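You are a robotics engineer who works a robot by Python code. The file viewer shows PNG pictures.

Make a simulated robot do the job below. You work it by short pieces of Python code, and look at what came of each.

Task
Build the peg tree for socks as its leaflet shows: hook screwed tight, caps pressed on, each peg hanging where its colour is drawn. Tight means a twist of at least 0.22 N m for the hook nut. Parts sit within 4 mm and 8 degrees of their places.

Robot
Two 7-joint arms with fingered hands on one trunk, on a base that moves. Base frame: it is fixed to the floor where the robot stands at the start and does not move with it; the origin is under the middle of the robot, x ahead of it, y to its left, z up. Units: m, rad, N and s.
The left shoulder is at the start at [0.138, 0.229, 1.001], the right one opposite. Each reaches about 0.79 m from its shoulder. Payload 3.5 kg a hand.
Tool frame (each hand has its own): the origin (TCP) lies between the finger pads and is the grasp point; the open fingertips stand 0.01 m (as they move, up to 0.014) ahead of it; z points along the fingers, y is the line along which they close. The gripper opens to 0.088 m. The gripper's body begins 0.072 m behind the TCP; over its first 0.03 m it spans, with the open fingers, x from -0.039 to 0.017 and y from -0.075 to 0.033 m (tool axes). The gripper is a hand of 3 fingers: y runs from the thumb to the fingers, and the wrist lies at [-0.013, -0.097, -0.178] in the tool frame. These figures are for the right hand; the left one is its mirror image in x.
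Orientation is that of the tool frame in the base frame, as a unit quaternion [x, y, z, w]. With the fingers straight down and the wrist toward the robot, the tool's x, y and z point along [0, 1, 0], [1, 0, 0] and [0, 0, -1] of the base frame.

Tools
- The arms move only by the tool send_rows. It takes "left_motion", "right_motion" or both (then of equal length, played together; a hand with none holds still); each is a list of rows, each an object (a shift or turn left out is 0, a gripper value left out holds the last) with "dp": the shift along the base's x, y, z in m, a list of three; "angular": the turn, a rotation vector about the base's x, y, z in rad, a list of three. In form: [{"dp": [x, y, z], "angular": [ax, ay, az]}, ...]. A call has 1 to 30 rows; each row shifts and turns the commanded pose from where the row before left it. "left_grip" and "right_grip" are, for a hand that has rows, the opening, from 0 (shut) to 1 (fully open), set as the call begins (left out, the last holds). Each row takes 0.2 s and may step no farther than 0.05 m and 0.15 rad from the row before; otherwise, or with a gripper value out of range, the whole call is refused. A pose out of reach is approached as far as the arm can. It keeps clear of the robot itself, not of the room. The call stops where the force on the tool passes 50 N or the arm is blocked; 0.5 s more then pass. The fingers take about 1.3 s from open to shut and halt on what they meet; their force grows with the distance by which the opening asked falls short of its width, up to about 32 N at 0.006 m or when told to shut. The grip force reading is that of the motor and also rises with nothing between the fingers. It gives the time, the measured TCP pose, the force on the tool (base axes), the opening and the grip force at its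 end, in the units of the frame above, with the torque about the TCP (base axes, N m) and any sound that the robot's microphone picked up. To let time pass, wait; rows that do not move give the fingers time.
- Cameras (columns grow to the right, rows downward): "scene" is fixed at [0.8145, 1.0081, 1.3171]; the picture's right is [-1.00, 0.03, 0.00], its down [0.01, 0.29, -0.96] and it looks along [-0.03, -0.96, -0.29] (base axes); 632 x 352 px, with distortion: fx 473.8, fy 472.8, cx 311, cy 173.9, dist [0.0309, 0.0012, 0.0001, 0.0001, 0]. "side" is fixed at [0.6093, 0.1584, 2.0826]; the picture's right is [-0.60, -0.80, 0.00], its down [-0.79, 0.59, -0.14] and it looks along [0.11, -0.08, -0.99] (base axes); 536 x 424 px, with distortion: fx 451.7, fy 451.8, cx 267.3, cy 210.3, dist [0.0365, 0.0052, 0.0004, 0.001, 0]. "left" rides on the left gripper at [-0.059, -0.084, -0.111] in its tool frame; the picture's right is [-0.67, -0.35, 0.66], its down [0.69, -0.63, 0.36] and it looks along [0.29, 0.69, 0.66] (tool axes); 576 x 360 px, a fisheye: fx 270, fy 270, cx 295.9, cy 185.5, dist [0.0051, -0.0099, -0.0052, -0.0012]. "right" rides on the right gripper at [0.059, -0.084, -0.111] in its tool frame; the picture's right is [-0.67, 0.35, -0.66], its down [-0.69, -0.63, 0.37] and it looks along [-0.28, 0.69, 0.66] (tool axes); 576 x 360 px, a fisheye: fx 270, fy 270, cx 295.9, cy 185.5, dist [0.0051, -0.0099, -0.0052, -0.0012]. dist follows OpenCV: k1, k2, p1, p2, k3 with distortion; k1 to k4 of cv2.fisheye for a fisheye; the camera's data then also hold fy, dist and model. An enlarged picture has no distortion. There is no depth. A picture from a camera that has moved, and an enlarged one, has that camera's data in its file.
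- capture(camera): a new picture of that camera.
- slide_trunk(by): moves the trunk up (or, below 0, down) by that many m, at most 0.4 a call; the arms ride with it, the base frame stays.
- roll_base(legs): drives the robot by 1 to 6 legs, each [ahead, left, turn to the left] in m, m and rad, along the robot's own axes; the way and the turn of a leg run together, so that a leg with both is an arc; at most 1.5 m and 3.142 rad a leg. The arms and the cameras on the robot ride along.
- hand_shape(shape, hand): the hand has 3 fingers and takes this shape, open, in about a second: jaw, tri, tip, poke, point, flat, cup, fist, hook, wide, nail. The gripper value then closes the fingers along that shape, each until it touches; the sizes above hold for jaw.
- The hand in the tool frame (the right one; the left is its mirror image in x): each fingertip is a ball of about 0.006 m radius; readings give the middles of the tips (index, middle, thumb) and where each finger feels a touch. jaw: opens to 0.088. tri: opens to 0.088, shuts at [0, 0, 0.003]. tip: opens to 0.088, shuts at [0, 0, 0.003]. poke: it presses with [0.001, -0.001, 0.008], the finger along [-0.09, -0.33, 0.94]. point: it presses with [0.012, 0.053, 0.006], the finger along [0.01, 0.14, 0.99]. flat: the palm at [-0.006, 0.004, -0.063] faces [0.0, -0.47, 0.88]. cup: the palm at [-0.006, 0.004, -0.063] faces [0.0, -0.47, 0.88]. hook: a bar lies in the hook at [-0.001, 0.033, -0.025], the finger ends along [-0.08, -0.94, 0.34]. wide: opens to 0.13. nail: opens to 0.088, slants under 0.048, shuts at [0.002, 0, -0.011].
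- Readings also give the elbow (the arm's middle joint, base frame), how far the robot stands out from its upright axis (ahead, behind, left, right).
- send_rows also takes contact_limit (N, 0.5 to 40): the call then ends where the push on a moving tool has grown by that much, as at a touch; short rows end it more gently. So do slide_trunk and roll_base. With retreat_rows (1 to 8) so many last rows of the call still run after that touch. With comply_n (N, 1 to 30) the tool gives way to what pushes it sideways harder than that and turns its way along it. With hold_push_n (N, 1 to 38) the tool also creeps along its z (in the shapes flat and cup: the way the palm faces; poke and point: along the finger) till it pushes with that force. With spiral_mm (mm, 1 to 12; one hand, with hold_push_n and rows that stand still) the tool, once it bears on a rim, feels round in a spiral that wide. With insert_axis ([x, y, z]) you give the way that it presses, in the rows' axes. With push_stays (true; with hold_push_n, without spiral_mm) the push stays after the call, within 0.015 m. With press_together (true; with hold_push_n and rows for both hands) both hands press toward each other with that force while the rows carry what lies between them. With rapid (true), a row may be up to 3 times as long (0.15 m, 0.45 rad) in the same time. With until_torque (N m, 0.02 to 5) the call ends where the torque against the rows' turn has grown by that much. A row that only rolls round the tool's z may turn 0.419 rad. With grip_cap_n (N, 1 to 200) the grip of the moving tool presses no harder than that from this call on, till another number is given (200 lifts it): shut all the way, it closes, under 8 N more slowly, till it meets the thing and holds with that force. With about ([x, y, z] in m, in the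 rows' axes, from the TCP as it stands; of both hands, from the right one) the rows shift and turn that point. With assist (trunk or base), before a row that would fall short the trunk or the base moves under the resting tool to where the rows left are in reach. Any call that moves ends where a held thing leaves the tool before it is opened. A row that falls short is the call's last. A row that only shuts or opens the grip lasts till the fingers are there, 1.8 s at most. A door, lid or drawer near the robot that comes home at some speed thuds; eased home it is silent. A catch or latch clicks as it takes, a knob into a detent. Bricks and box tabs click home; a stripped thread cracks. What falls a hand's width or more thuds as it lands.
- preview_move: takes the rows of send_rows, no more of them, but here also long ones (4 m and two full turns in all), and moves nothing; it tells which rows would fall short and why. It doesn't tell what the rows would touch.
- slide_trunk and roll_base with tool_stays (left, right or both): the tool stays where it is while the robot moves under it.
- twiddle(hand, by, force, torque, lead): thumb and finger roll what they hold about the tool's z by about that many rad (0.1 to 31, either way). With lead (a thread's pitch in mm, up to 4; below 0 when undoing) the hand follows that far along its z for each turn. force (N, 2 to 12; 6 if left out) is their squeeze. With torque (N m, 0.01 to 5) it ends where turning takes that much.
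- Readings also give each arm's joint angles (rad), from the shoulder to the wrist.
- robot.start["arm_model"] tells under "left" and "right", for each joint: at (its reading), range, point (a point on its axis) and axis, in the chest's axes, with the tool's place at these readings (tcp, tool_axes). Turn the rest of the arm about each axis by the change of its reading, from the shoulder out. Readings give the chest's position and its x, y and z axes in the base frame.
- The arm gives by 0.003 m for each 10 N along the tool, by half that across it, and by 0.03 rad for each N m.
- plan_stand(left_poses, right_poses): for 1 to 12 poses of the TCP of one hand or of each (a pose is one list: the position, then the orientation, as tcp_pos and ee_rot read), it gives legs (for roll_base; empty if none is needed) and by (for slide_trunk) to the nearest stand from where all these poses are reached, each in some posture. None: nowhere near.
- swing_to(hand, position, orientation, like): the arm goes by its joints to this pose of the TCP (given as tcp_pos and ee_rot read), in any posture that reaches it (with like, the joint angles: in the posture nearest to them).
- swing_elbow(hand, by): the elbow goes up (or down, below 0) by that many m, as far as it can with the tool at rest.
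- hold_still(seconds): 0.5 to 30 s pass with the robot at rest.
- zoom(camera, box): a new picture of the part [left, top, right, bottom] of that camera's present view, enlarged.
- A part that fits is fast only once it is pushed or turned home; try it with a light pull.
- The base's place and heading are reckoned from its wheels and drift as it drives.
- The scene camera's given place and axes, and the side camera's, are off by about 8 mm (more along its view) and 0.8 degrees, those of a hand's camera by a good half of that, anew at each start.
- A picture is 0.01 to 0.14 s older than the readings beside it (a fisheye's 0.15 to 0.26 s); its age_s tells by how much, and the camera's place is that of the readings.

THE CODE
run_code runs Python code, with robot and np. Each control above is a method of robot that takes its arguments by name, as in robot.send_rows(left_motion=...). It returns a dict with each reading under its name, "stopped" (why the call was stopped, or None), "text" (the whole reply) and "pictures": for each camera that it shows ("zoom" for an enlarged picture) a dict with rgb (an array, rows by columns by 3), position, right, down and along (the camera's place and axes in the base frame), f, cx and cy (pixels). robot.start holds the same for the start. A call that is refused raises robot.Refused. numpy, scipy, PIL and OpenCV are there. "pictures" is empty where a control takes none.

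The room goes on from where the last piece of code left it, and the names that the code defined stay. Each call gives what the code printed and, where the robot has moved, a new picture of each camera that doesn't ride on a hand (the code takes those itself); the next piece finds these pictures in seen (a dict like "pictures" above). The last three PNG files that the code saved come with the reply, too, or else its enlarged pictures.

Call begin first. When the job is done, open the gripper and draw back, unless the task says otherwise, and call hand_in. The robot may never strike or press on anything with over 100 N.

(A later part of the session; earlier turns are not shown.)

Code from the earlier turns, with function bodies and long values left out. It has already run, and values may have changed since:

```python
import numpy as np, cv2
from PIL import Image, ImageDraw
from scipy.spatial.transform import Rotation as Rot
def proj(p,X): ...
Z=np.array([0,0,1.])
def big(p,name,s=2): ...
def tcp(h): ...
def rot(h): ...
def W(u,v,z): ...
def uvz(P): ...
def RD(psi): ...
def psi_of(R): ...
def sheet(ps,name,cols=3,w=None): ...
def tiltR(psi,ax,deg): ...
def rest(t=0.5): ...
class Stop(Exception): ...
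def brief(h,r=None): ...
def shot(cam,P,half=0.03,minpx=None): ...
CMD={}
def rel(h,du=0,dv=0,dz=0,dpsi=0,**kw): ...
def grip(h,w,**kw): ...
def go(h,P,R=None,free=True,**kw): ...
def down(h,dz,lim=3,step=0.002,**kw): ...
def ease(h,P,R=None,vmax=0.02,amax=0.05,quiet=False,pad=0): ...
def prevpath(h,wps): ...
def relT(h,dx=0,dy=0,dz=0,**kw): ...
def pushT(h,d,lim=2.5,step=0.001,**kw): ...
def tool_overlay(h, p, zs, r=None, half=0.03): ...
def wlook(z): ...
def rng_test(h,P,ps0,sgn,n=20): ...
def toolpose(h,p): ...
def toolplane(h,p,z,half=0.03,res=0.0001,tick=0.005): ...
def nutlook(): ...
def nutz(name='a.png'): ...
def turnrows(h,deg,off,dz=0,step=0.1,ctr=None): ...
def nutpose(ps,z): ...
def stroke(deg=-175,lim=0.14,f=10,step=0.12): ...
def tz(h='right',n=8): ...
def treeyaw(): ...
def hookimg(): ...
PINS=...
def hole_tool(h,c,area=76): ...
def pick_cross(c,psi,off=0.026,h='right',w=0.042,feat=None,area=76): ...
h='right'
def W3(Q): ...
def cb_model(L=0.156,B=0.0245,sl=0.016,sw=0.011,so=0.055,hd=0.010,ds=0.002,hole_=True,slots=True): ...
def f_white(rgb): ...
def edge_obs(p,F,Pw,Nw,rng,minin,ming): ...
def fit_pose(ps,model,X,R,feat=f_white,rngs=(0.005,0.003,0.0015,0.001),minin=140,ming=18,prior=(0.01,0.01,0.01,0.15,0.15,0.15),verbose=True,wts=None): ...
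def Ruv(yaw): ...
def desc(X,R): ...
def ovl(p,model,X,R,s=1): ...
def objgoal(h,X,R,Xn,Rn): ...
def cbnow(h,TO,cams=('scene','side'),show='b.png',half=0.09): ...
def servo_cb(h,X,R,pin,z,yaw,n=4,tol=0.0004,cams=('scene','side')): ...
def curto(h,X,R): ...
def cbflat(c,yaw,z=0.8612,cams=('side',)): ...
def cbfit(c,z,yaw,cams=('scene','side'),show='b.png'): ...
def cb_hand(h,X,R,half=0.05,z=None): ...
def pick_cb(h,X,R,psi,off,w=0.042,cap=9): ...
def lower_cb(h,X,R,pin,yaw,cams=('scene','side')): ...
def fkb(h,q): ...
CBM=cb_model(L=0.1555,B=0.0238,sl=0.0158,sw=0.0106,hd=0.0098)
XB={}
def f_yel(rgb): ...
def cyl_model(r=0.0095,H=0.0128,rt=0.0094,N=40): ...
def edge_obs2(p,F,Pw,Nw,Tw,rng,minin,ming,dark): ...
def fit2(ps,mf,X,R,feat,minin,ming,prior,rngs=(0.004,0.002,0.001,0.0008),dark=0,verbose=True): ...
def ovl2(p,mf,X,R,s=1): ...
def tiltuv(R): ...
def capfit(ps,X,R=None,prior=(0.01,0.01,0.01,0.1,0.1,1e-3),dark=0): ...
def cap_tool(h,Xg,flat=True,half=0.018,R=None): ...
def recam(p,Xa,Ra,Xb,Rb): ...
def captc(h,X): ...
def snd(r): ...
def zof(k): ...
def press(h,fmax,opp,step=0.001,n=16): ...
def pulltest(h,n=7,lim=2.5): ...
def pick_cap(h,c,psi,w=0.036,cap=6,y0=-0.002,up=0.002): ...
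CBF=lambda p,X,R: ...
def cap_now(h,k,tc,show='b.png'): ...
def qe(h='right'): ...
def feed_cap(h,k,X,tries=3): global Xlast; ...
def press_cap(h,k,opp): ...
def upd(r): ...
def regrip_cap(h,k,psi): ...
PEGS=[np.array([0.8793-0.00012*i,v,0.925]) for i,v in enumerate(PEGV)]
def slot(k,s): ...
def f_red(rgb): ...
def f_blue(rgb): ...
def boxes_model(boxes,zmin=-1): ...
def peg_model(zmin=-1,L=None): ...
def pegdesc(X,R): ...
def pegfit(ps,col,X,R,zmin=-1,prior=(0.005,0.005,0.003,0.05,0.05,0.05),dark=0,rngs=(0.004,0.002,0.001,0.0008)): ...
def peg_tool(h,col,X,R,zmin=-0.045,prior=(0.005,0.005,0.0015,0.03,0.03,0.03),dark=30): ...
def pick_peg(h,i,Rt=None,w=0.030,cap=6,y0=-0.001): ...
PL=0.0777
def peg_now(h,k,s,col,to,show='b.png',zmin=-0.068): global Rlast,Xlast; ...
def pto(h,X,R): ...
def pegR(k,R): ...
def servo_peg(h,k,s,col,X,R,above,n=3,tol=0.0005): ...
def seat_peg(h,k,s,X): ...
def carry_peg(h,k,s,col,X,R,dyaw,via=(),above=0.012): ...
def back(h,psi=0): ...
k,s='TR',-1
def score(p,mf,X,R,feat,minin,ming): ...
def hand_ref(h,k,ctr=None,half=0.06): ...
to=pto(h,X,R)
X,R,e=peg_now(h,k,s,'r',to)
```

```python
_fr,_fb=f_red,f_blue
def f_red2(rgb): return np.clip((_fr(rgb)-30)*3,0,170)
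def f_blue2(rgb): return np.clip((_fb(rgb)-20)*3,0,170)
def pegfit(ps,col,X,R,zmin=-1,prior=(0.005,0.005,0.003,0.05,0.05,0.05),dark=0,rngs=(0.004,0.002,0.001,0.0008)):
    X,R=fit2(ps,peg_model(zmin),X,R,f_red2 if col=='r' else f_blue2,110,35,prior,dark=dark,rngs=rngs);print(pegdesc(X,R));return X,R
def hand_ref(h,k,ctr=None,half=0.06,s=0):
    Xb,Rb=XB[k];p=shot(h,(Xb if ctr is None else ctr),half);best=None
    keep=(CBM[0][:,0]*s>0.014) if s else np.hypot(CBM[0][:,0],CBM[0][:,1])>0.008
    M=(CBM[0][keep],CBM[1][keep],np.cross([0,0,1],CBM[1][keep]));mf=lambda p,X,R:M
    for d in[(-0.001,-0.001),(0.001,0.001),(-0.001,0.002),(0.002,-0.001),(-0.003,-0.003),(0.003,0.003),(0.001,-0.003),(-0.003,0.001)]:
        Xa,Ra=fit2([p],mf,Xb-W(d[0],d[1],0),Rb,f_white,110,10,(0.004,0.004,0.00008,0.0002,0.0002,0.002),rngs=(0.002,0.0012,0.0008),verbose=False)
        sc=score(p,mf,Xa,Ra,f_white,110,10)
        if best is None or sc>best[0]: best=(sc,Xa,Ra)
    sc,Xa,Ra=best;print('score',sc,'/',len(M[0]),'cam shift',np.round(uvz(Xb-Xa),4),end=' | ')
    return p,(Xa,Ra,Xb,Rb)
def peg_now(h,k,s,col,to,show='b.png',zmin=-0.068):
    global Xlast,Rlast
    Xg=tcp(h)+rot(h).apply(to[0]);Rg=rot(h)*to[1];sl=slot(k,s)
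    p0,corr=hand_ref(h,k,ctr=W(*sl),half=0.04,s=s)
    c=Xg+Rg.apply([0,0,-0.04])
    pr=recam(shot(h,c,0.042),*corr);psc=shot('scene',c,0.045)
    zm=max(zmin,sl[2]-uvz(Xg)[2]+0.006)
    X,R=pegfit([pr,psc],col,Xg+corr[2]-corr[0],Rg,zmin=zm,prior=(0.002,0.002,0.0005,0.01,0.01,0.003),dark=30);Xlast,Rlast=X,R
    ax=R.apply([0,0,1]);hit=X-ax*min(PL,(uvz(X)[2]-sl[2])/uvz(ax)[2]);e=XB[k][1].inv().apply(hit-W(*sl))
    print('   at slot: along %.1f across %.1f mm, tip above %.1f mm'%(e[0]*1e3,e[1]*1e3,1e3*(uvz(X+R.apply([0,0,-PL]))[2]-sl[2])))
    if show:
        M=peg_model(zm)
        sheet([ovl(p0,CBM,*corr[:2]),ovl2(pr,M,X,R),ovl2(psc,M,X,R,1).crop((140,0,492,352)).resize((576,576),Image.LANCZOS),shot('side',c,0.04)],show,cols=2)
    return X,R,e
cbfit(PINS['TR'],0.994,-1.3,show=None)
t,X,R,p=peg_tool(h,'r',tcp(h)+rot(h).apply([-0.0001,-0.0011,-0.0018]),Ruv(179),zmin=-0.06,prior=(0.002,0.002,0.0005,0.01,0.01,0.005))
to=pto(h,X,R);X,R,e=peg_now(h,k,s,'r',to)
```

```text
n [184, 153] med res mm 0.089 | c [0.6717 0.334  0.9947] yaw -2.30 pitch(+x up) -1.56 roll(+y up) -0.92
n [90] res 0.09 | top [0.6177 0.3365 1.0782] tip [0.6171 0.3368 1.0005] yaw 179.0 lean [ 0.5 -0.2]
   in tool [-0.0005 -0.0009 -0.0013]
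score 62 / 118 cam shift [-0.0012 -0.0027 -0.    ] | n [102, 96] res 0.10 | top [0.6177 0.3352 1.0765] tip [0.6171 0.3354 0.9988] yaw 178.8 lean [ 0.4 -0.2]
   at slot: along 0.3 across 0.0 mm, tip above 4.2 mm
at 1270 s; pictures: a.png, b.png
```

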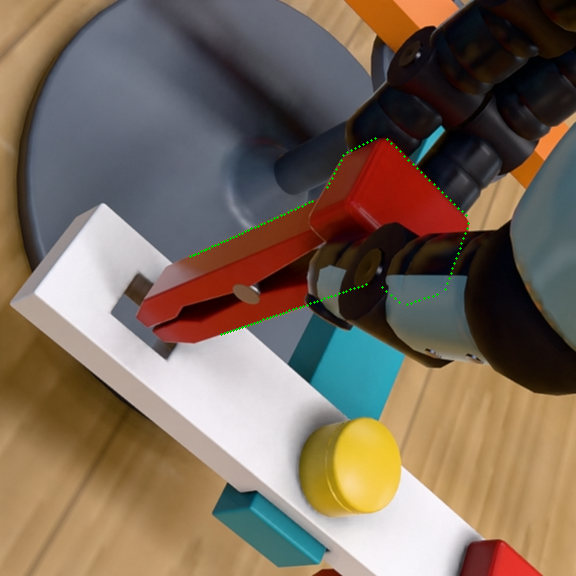

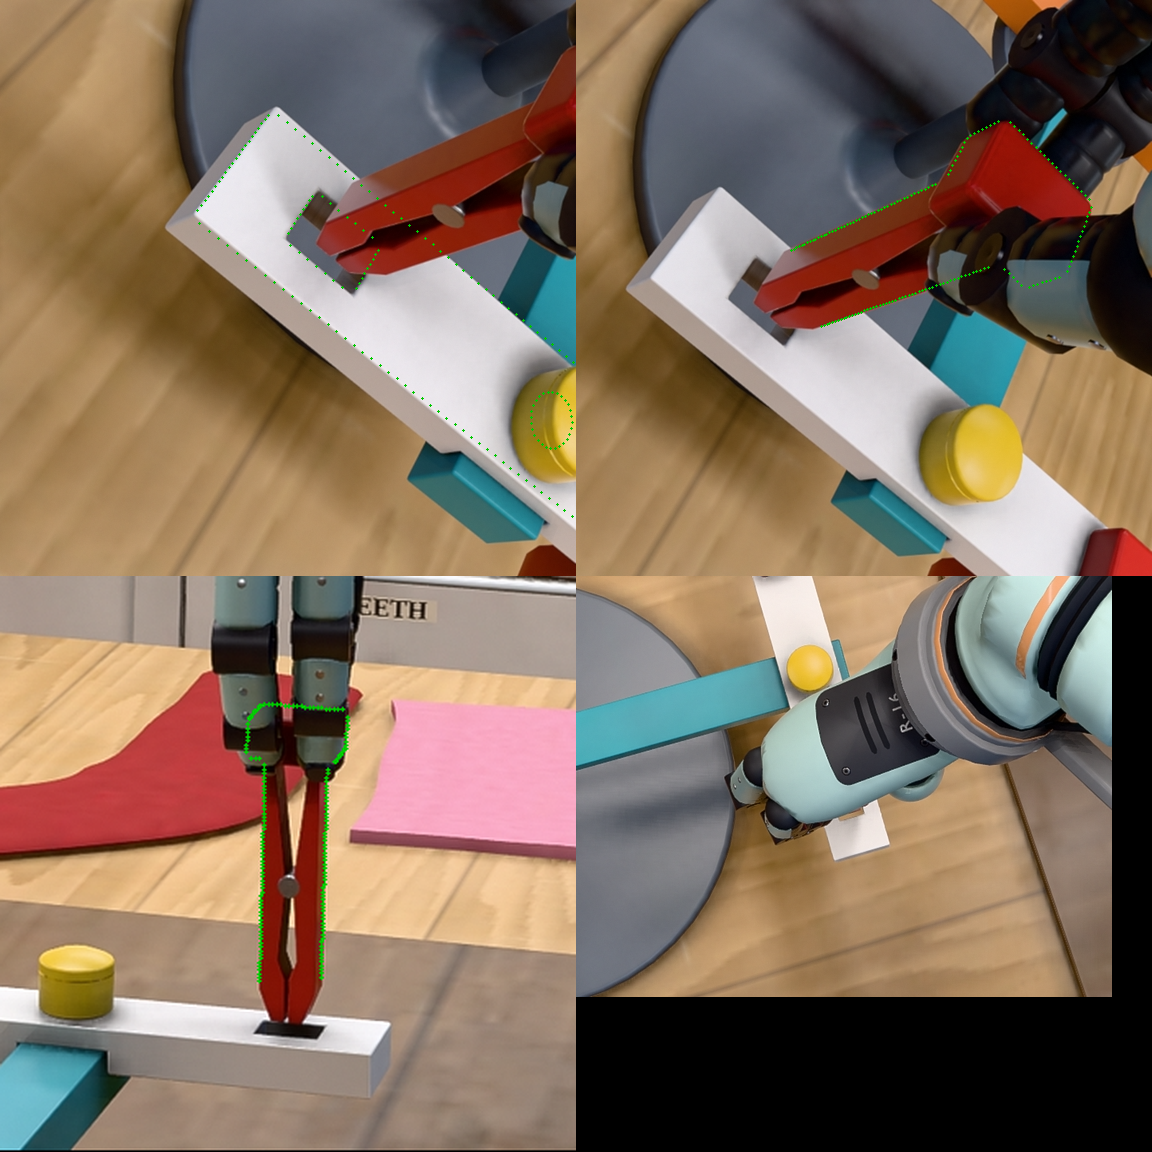

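```python
def updXB(k):
    X,R=XB[k];ps=[shot(c_,X,0.09) for c_ in('scene','side')]
    XB[k]=fit_pose(ps,CBM,X,R,rngs=(0.003,0.002,0.001));print(k,desc(*XB[k]))
updXB('TR')
X,R,e=peg_now(h,k,s,'r',to)
```

```text
n [184, 153] med res mm 0.096 | TR c [0.6717 0.334  0.9947] yaw -2.30 pitch(+x up) -1.56 roll(+y up) -0.90
score 83 / 118 cam shift [-0.0008 -0.0015 -0.0001] | n [100, 97] res 0.10 | top [0.6176 0.3359 1.0772] tip [0.6169 0.3362 0.9995] yaw 178.8 lean [ 0.5 -0.2]
   at slot: along 0.1 across -0.1 mm, tip above 3.3 mm
at 1270 s; pictures: b.png
```

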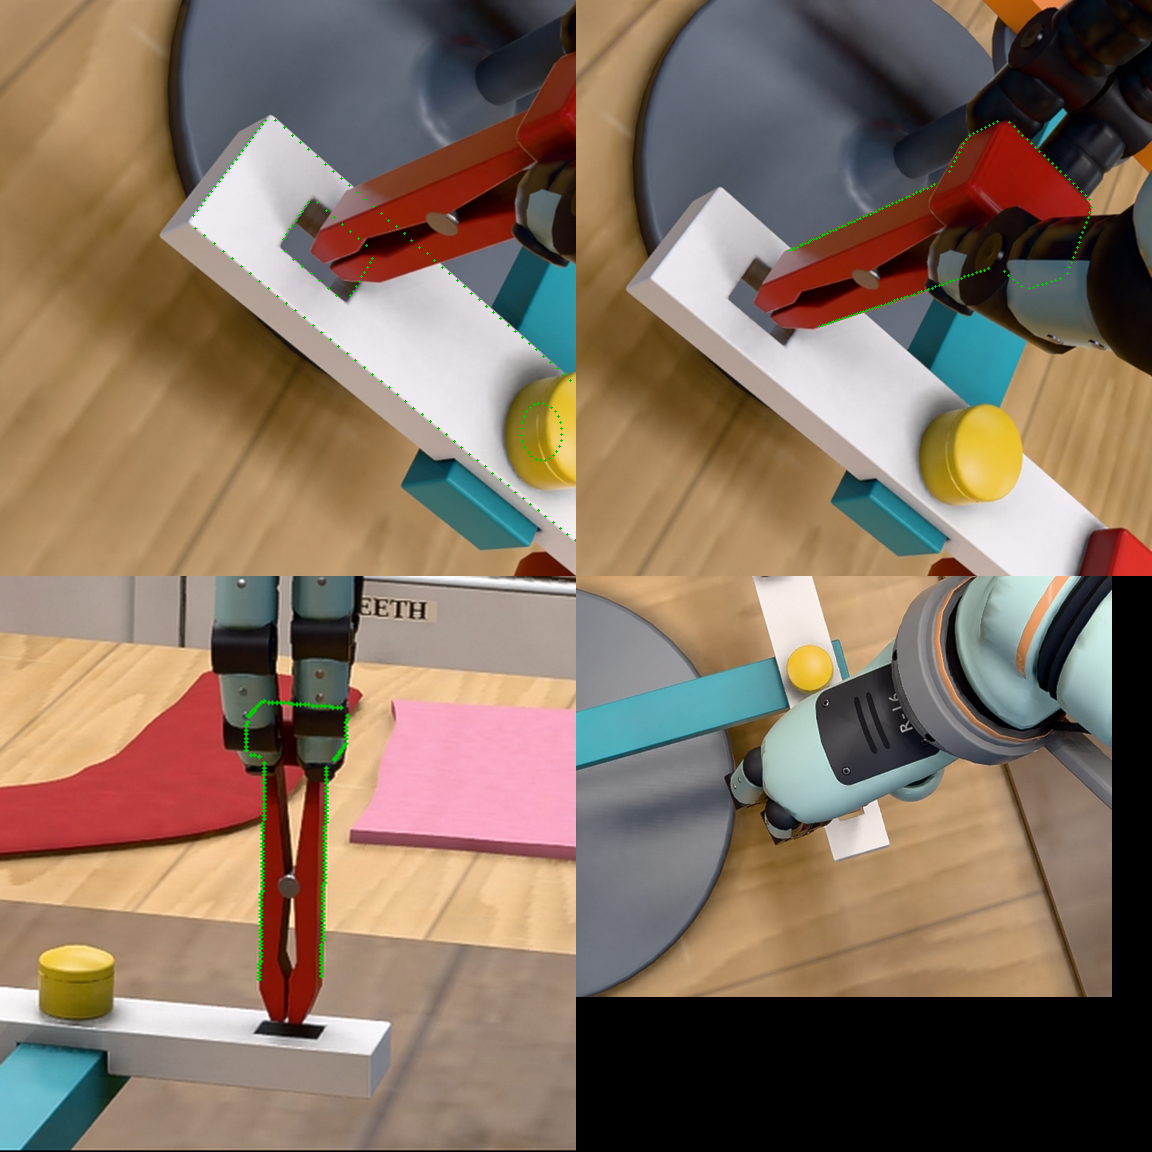

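```python
def seat_peg(h,k,s,X):
    sl=slot(k,s);off=uvz(X)-uvz(tcp(h))
    for i in range(5):
        rem=uvz(tcp(h))[2]+off[2]-(sl[2]+0.010)
        if rem<0.0028: break
        r=down(h,rem-0.006,1.8,0.002,quiet=True) if rem>0.012 else down(h,rem-0.0017,1.5,0.001,quiet=True)
        rest();brief(h);print('   stop' if r['stopped'] else '   ok')
    rem=uvz(tcp(h))[2]+off[2]-(sl[2]+0.010);print('remaining %.1f mm'%(rem*1e3))
    if rem>0.004: raise Stop('peg not down')
def insert_peg(h,k,s,col,X,R,e):
    if abs(e[1])>0.0009 or abs(e[0])>0.002: raise Stop('not lined up')
    ab=uvz(X+R.apply([0,0,-PL]))[2]-slot(k,s)[2]
    to=pto(h,X,R);r=down(h,ab+0.014,1.8,0.001);rest();X,R,e=peg_now(h,k,s,col,to)
    if uvz(X+R.apply([0,0,-PL]))[2]-slot(k,s)[2]>-0.008 or abs(e[1])>0.0016 or abs(e[0])>0.002: raise Stop('not in the slot')
    seat_peg(h,k,s,X)
    grip(h,0.028,quiet=True);rest();rel(h,dz=0.02,step=0.005,quiet=True);rel(h,dz=0.04,quiet=True);rest()
    big(shot('scene',XB[k][0]-W(0,0,0.02),0.09),'c.png',2)
insert_peg(h,k,s,'r',X,R,e)
```

```text
right uvz [0.6163 0.3358 1.0574] psi 88.59 tilt 1.85 F [-0.   0.1 -0.2] T [ 0.03 -0.03 -0.02] w 0.0102 gf 6.1 stop: None
   >> right_touch: [[0.0071, 0.0063, 0.0031], [-0.0071, 0.0073, 0.0032], [0.0007, -0.0084, 0.0029]]
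score 93 / 118 cam shift [-0.001  -0.0004 -0.    ] | n [72, 84] res 0.03 | top [0.6181 0.3357 1.0591] tip [0.6173 0.3356 0.9814] yaw 178.8 lean [0.6 0.1]
   at slot: along 0.7 across -0.6 mm, tip above -14.8 mm
right uvz [0.616  0.3363 1.0081] psi 88.59 tilt 1.85 F [0.6 0.2 0.5] T [ 0.   -0.01  0.04] w 0.0083 gf 5.8 stop: None
   ok
right uvz [0.6167 0.3359 1.0073] psi 88.59 tilt 1.87 F [ 0.4  1.1 -1. ] T [ 0.    0.   -0.01] w 0.0083 gf 5.9 stop: None
   ok
right uvz [0.6166 0.337  1.0045] psi 88.59 tilt 1.87 F [-0.3  0.   0.4] T [ 0.05  0.03 -0.01] w 0.0083 gf 6.0 stop: None
   ok
remaining 0.5 mm
at 1287 s; pictures: scene, side, b.png, c.png
```

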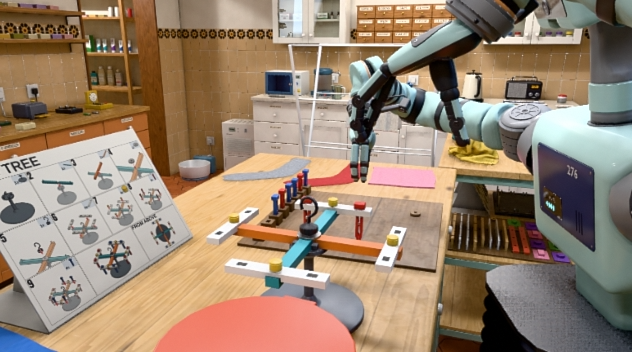

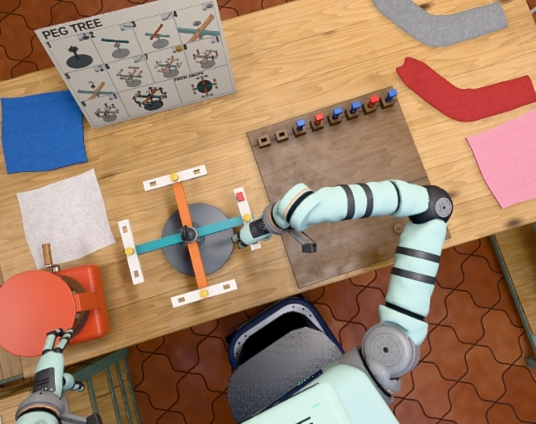

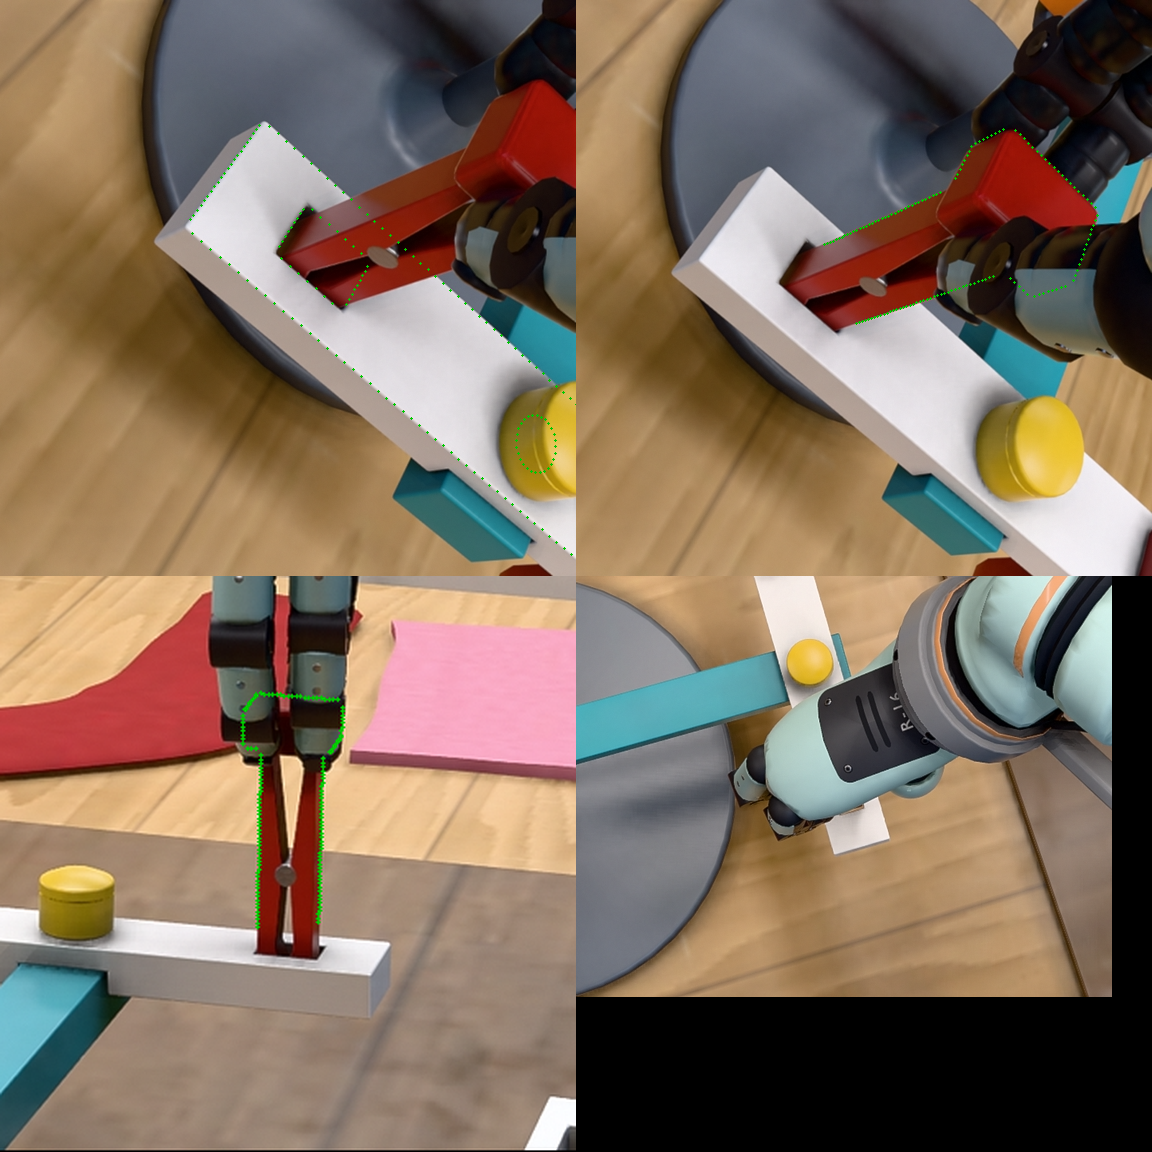

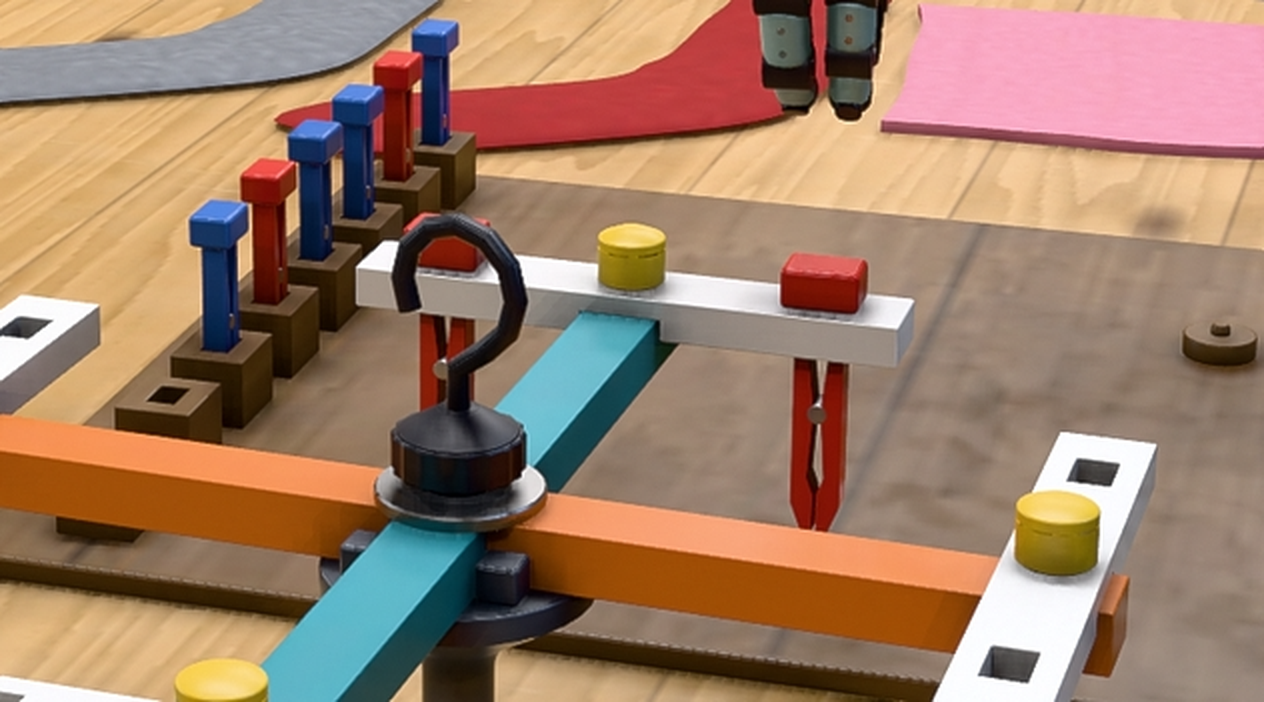

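```python
back(h);rest();updXB('TR');updXB('TL');qe()
Rt=tiltR(0,(1,0),-9);sl=slot('TL',1);Rg=Rot.from_rotvec(np.radians(87.7)*Z)*Rt
print(prevpath(h,[(W(*PEGS[3])+W(0,0,0.06),Rt),(W(*PEGS[3]),Rt),(W(*PEGS[3])+W(-0.02,0,0.1),Rt),(W(0.78,0.2,1.105),Rg),(W(sl[0],sl[1],1.105),Rg),(W(sl[0],sl[1],1.0),Rg)]))
X,R=pick_peg(h,3,Rt)
k,s='TL',1
X,R,e=carry_peg(h,k,s,'r',X,R,180)
```

```text
n [153, 197] med res mm 0.079 | TR c [0.6724 0.3339 0.9944] yaw -1.61 pitch(+x up) -0.09 roll(+y up) -1.10
n [251, 255] med res mm 0.097 | TL c [0.6848 0.622  0.9941] yaw -1.98 pitch(+x up) -0.13 roll(+y up) -0.40
q [ 1.37  1.48 -0.96  1.83  1.66 -1.54  1.44] elbow [ 0.509 -0.076  1.174]
every row is in reach
n [107] res 0.09 | top [0.8762 0.0686 0.9288] tip [0.8745 0.0705 0.8512] yaw 90.3 lean [ 1.2 -1.3]
   in tool [ 0.0046 -0.0027  0.02  ]
n [109] res 0.08 | top [0.8759 0.0682 0.9286] tip [0.8752 0.069  0.851 ] yaw 90.4 lean [ 0.5 -0.6]
   in tool [-0.0001  0.0001 -0.0017]
   err [0.0011 0.0002 0.    ] tcp [0.8762 0.0679 0.9262]
   tips [[0.0083, 0.0087, 0.0039], [-0.0084, 0.0097, 0.0026], [0.0003, -0.0151, 0.0017]] touch [[0.0077, 0.0058, 0.004], [-0.0075, 0.0067, 0.0032], [0.0, -0.0103, 0.0018]] w 0.0114 gf 6.5
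right uvz [0.8771 0.069  0.9253] psi -0.15 tilt 8.81 F [ 0.8  0.4 -0.4] T [-0.   -0.02  0.03] w 0.0114 gf 6.5 stop: None
right uvz [0.8781 0.0689 0.958 ] psi 0.17 tilt 9.29 F [0.7 0.2 0. ] T [ 0.01 -0.05  0.  ] w 0.0114 gf 6.2 stop: None
n [101] res 0.01 | top [0.8735 0.0691 0.9618] tip [0.8752 0.0685 0.8841] yaw 94.5 lean [-1.3  0.4]
   in tool [ 0.0001 -0.0051 -0.0021]
[0.7405 0.6245 1.0797] 83.66955787633731
q [ 1.92  0.2  -0.96  0.64  1.93 -1.44 -0.01] elbow [0.558 0.299 1.187]
score 77 / 116 cam shift [-0.0017 -0.0016 -0.    ] | n [111, 109] res 0.13 | top [0.7409 0.6207 1.0803] tip [0.7418 0.6179 1.0027] yaw 177.7 lean [-0.7  2.1]
   at slot: along 2.0 across -2.2 mm, tip above 8.7 mm
at 1320 s; pictures: scene, side, a.png, b.png
```

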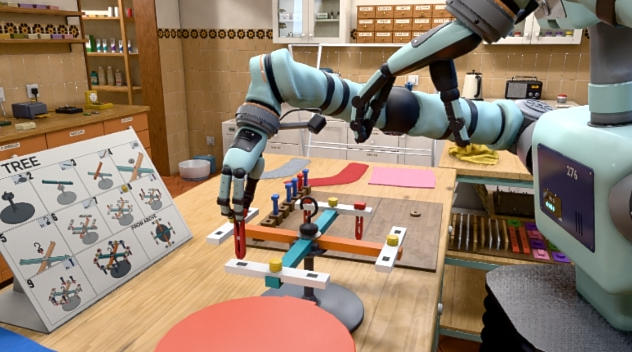

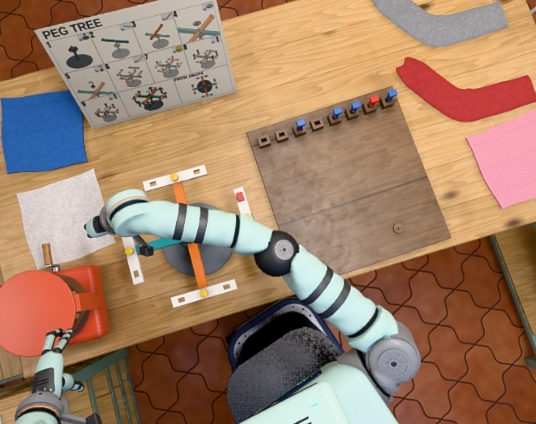

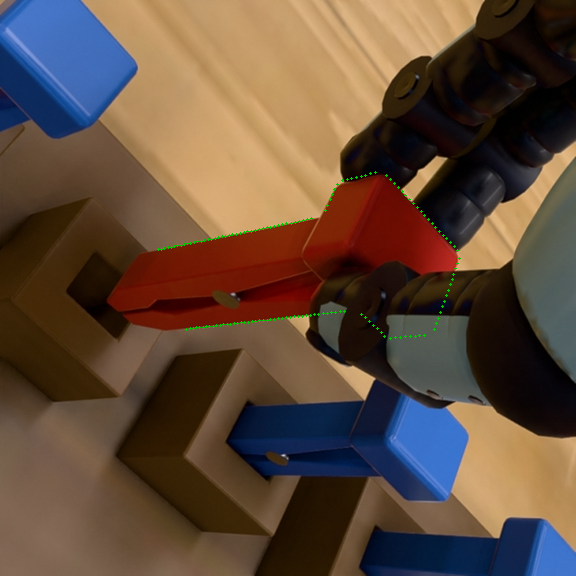

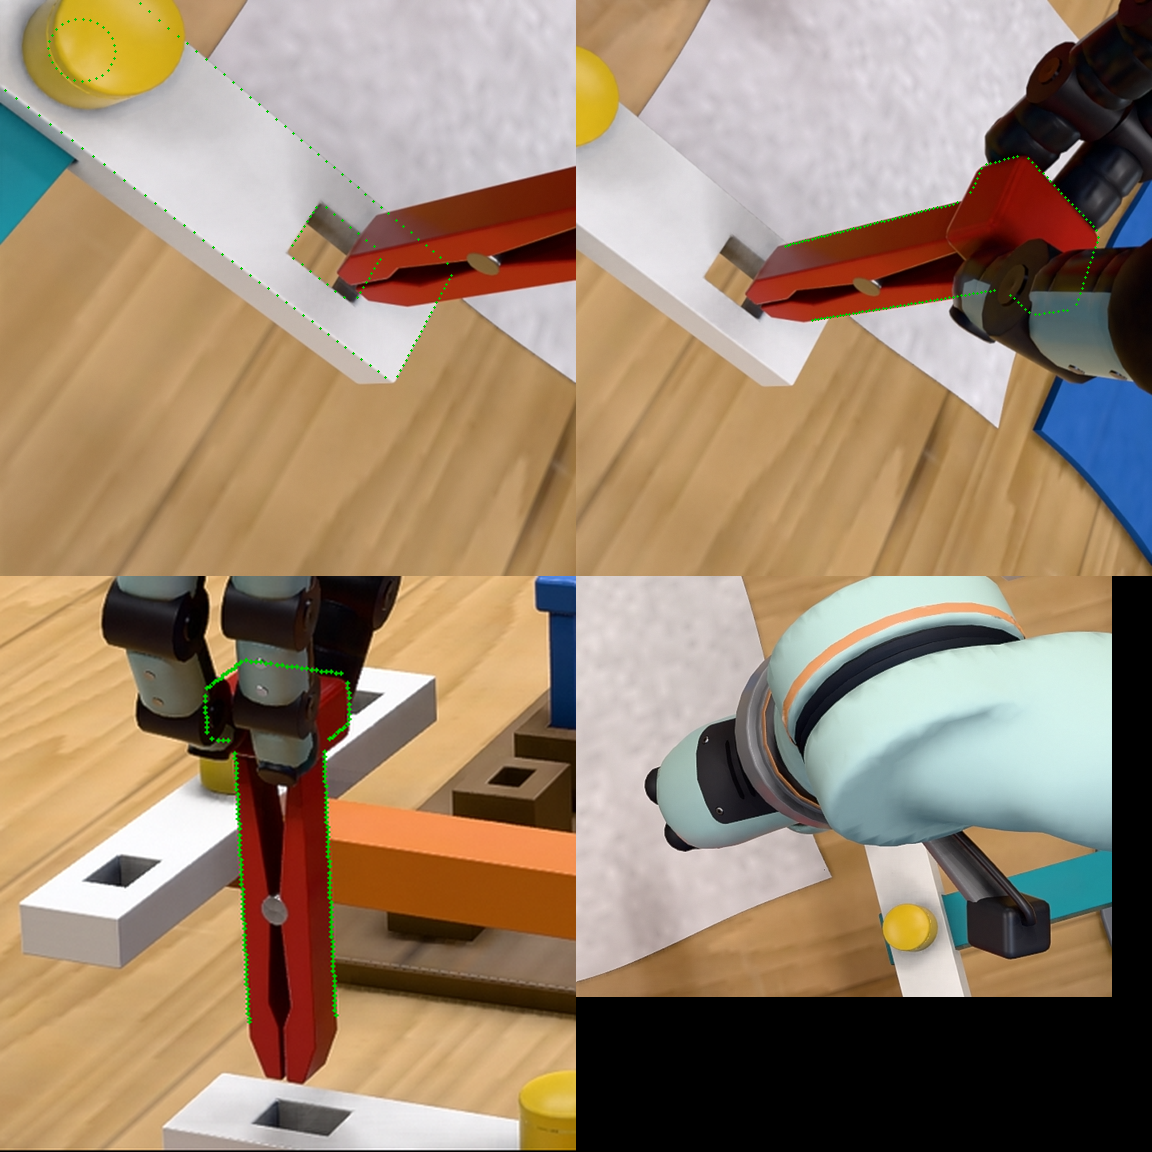

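```python
X,R,e=servo_peg(h,k,s,'r',X,R,0.005)
```

```text
score 78 / 116 cam shift [-0.0004 -0.0021 -0.    ] | n [111, 113] res 0.11 | top [0.7395 0.6206 1.0766] tip [0.7393 0.6201 0.9989] yaw 178.1 lean [0.1 0.4]
   at slot: along -0.5 across -0.1 mm, tip above 4.9 mm
at 1322 s; pictures: scene, side, b.png
```

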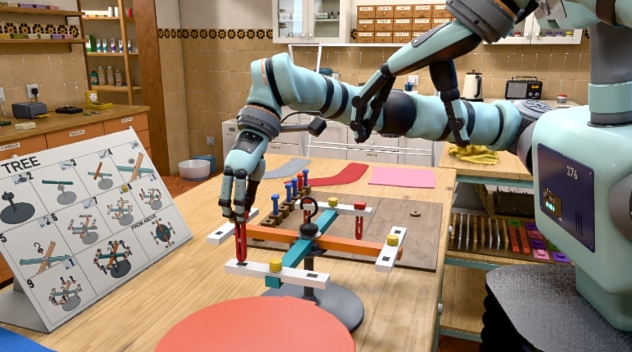

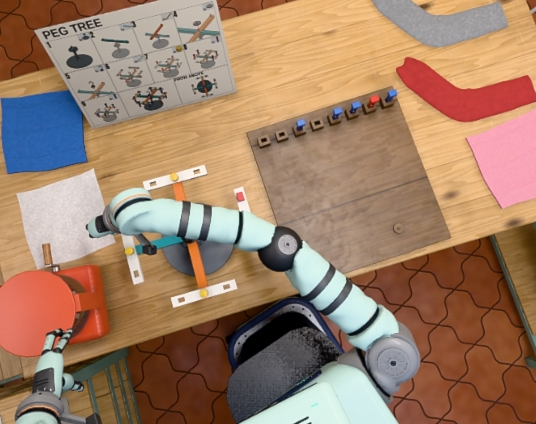

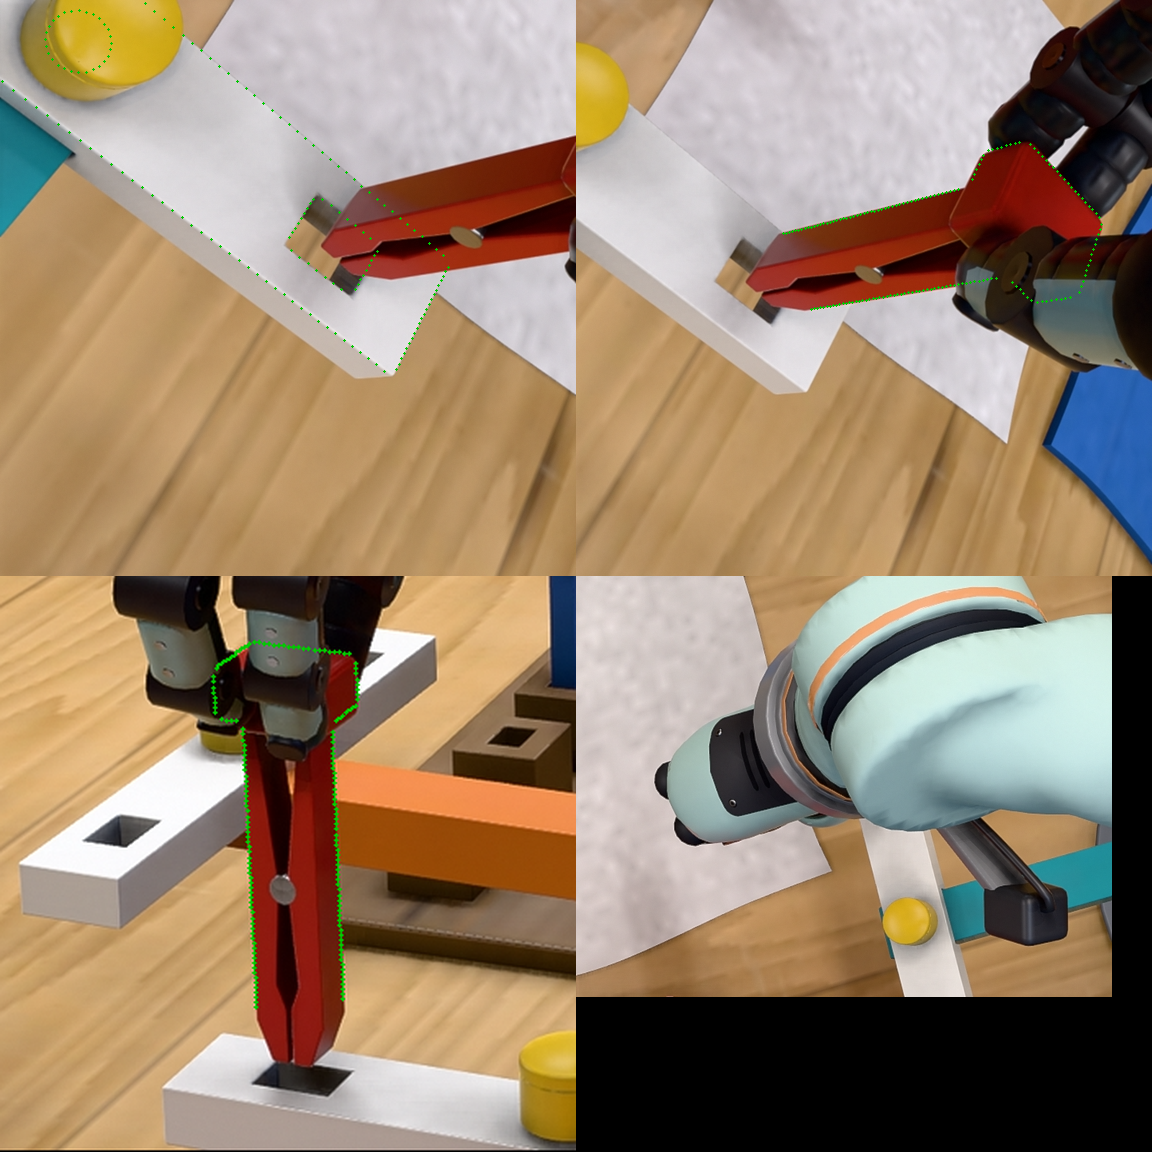

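```python
insert_peg(h,k,s,'r',X,R,e)
```

```text
right uvz [0.7394 0.6237 1.0572] psi 84.13 tilt 8.02 F [ 1.1 -0.5  0.3] T [-0.    0.01 -0.04] w 0.01 gf 6.0 stop: None
   >> right_touch: [[0.008, 0.0055, 0.0047], [-0.0075, 0.0059, 0.0038], [0.0014, -0.0104, 0.0025]]
score 68 / 116 cam shift [-0.0014 -0.0028 -0.    ] | n [87, 89] res 0.10 | top [0.7399 0.6206 1.0568] tip [0.7397 0.62   0.9791] yaw 177.9 lean [0.1 0.5]
   at slot: along -0.0 across -0.0 mm, tip above -14.9 mm
right uvz [0.7398 0.6249 1.0082] psi 84.13 tilt 8.02 F [ 0.  -0.4  0.1] T [ 0.    0.   -0.03] w 0.012 gf 5.6 stop: None
   ok
right uvz [0.7398 0.6239 1.0072] psi 84.13 tilt 8.02 F [-0.4  0.6 -0.8] T [ 0.01  0.01 -0.01] w 0.012 gf 6.3 stop: None
   ok
remaining 2.6 mm
at 1338 s; pictures: scene, side, b.png, c.png
```

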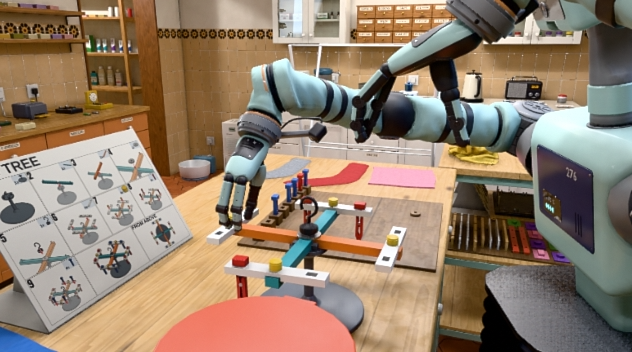

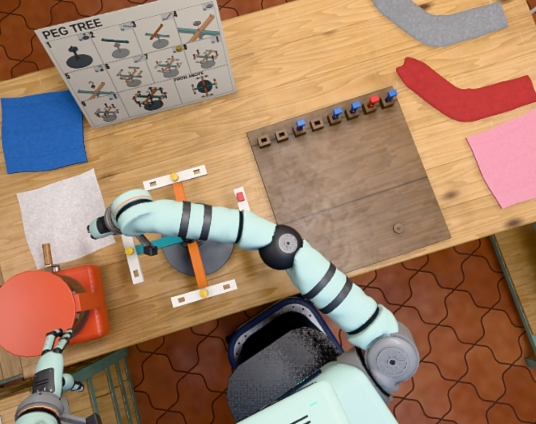

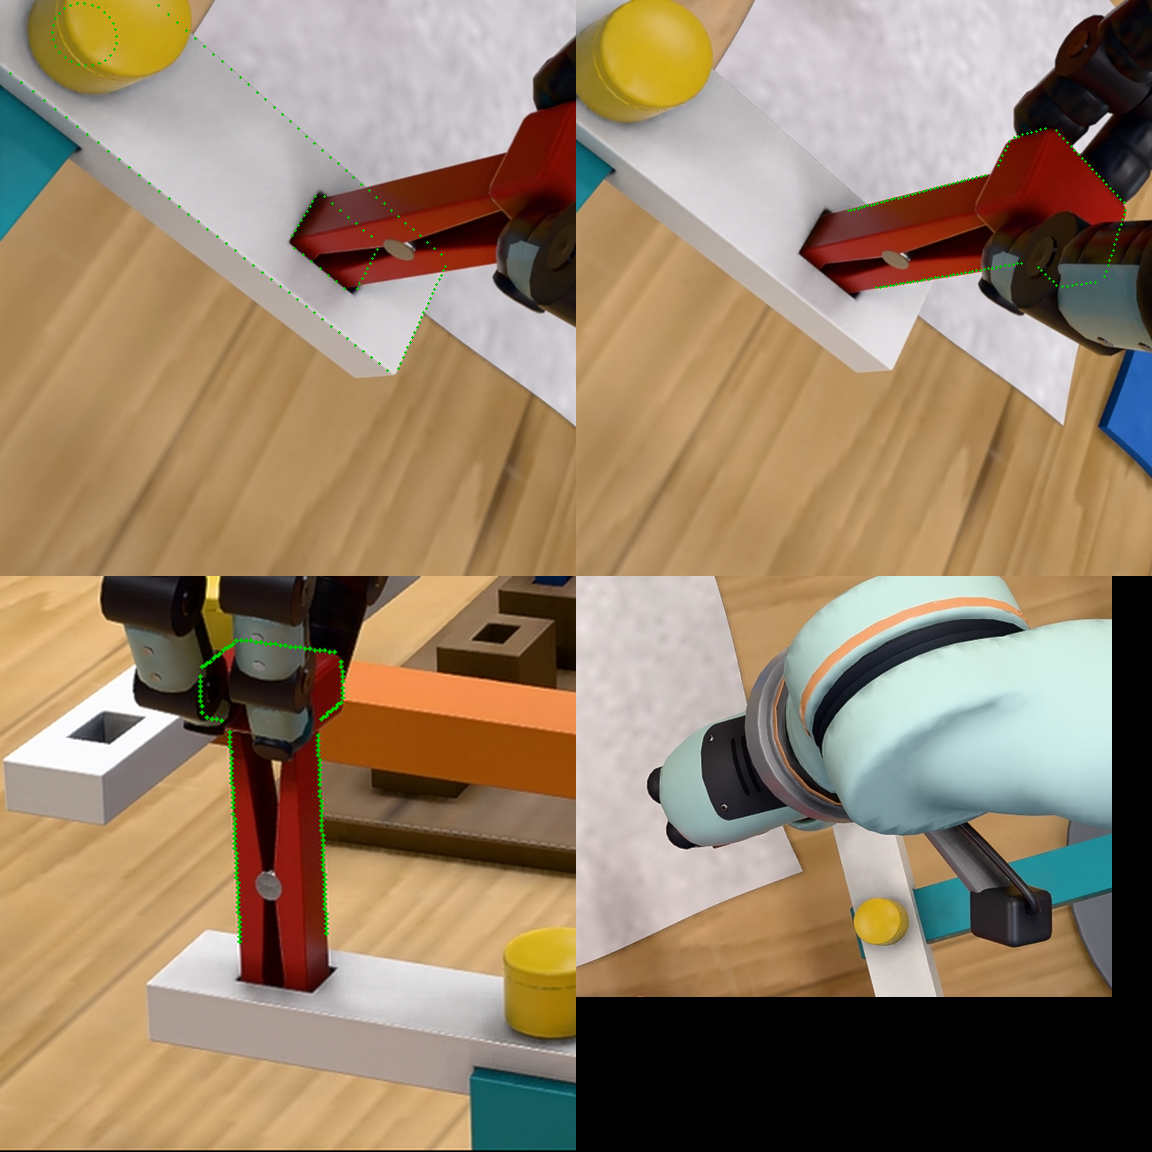

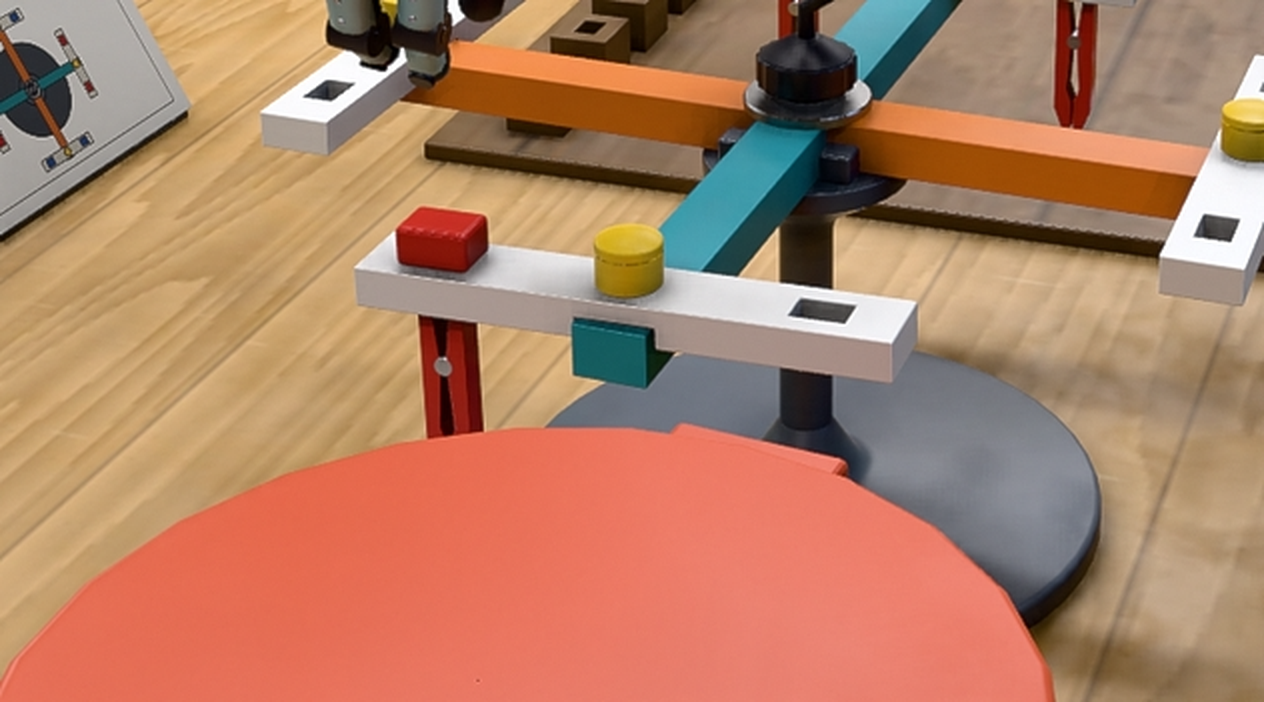

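```python
back(h);rest();updXB('TL');qe()
X,R=pick_peg(h,6);qe()
k,s='TL',-1
X,R,e=carry_peg(h,k,s,'r',X,R,180,via=[(0.63,0.3,1.105),(0.61,0.5,1.105)])
X,R,e=servo_peg(h,k,s,'r',X,R,0.005)
```

```text
n [202, 213] med res mm 0.082 | TL c [0.6856 0.622  0.9943] yaw -1.77 pitch(+x up) -1.60 roll(+y up) -0.40
q [ 1.38  1.49 -0.97  1.83  1.66 -1.54  1.44] elbow [ 0.51  -0.075  1.173]
n [94] res 0.07 | top [ 0.8746 -0.0887  0.9296] tip [ 0.8703 -0.0855  0.8521] yaw 91.3 lean [ 3.2 -2.4]
   in tool [ 0.     -0.002   0.0197]
n [96] res 0.08 | top [ 0.875  -0.0886  0.9288] tip [ 0.8707 -0.0856  0.8513] yaw 91.4 lean [ 3.2 -2.3]
   in tool [ 0.0011 -0.0017 -0.0029]
   err [-0.0007  0.0006  0.0012] tcp [ 0.8784 -0.0884  0.9264]
   tips [[0.0083, 0.0096, 0.0028], [-0.0065, 0.0117, 0.0033], [-0.0008, -0.0148, 0.0029]] touch [[0.007, 0.0067, 0.0024], [-0.0068, 0.0064, 0.0034], [0.0006, -0.0105, 0.0018]] w 0.0113 gf 5.9
right uvz [ 0.8768 -0.0896  0.9242] psi 0.07 tilt 0.36 F [-0.   0.4 -0.4] T [ 0.03 -0.02  0.01] w 0.0113 gf 5.9 stop: None
right uvz [ 0.8759 -0.0882  0.9587] psi 0.07 tilt 0.36 F [ 0.2  0.1 -1. ] T [ 0.03 -0.01  0.04] w 0.0107 gf 6.0 stop: None
n [87] res 0.02 | top [ 0.8739 -0.0891  0.9631] tip [ 0.8741 -0.0873  0.8854] yaw 92.2 lean [-0.2 -1.4]
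   in tool [ 0.0009 -0.0031 -0.0018]
q [ 1.06  1.51 -0.88  1.07  1.88 -1.07  0.39] elbow [ 0.489 -0.096  1.143]
[0.6299 0.6258 1.0811] 86.11552667319911
q [ 1.88  0.36 -1.04  1.21  2.01 -1.41  0.4 ] elbow [0.583 0.252 1.183]
score 94 / 118 cam shift [-0.0009 -0.0023 -0.    ] | n [102, 92] res 0.12 | top [0.6294 0.6224 1.0827] tip [0.6321 0.6222 1.005 ] yaw 178.4 lean [-2.   0.1]
   at slot: along 1.3 across -1.5 mm, tip above 9.2 mm
score 91 / 118 cam shift [-0.0018 -0.0024 -0.    ] | n [104, 101] res 0.17 | top [0.6307 0.6241 1.0793] tip [0.6312 0.624  1.0016] yaw 177.6 lean [-0.4  0. ]
   at slot: along 0.4 across 0.3 mm, tip above 5.7 mm
at 1378 s; pictures: scene, side, a.png, b.png
```

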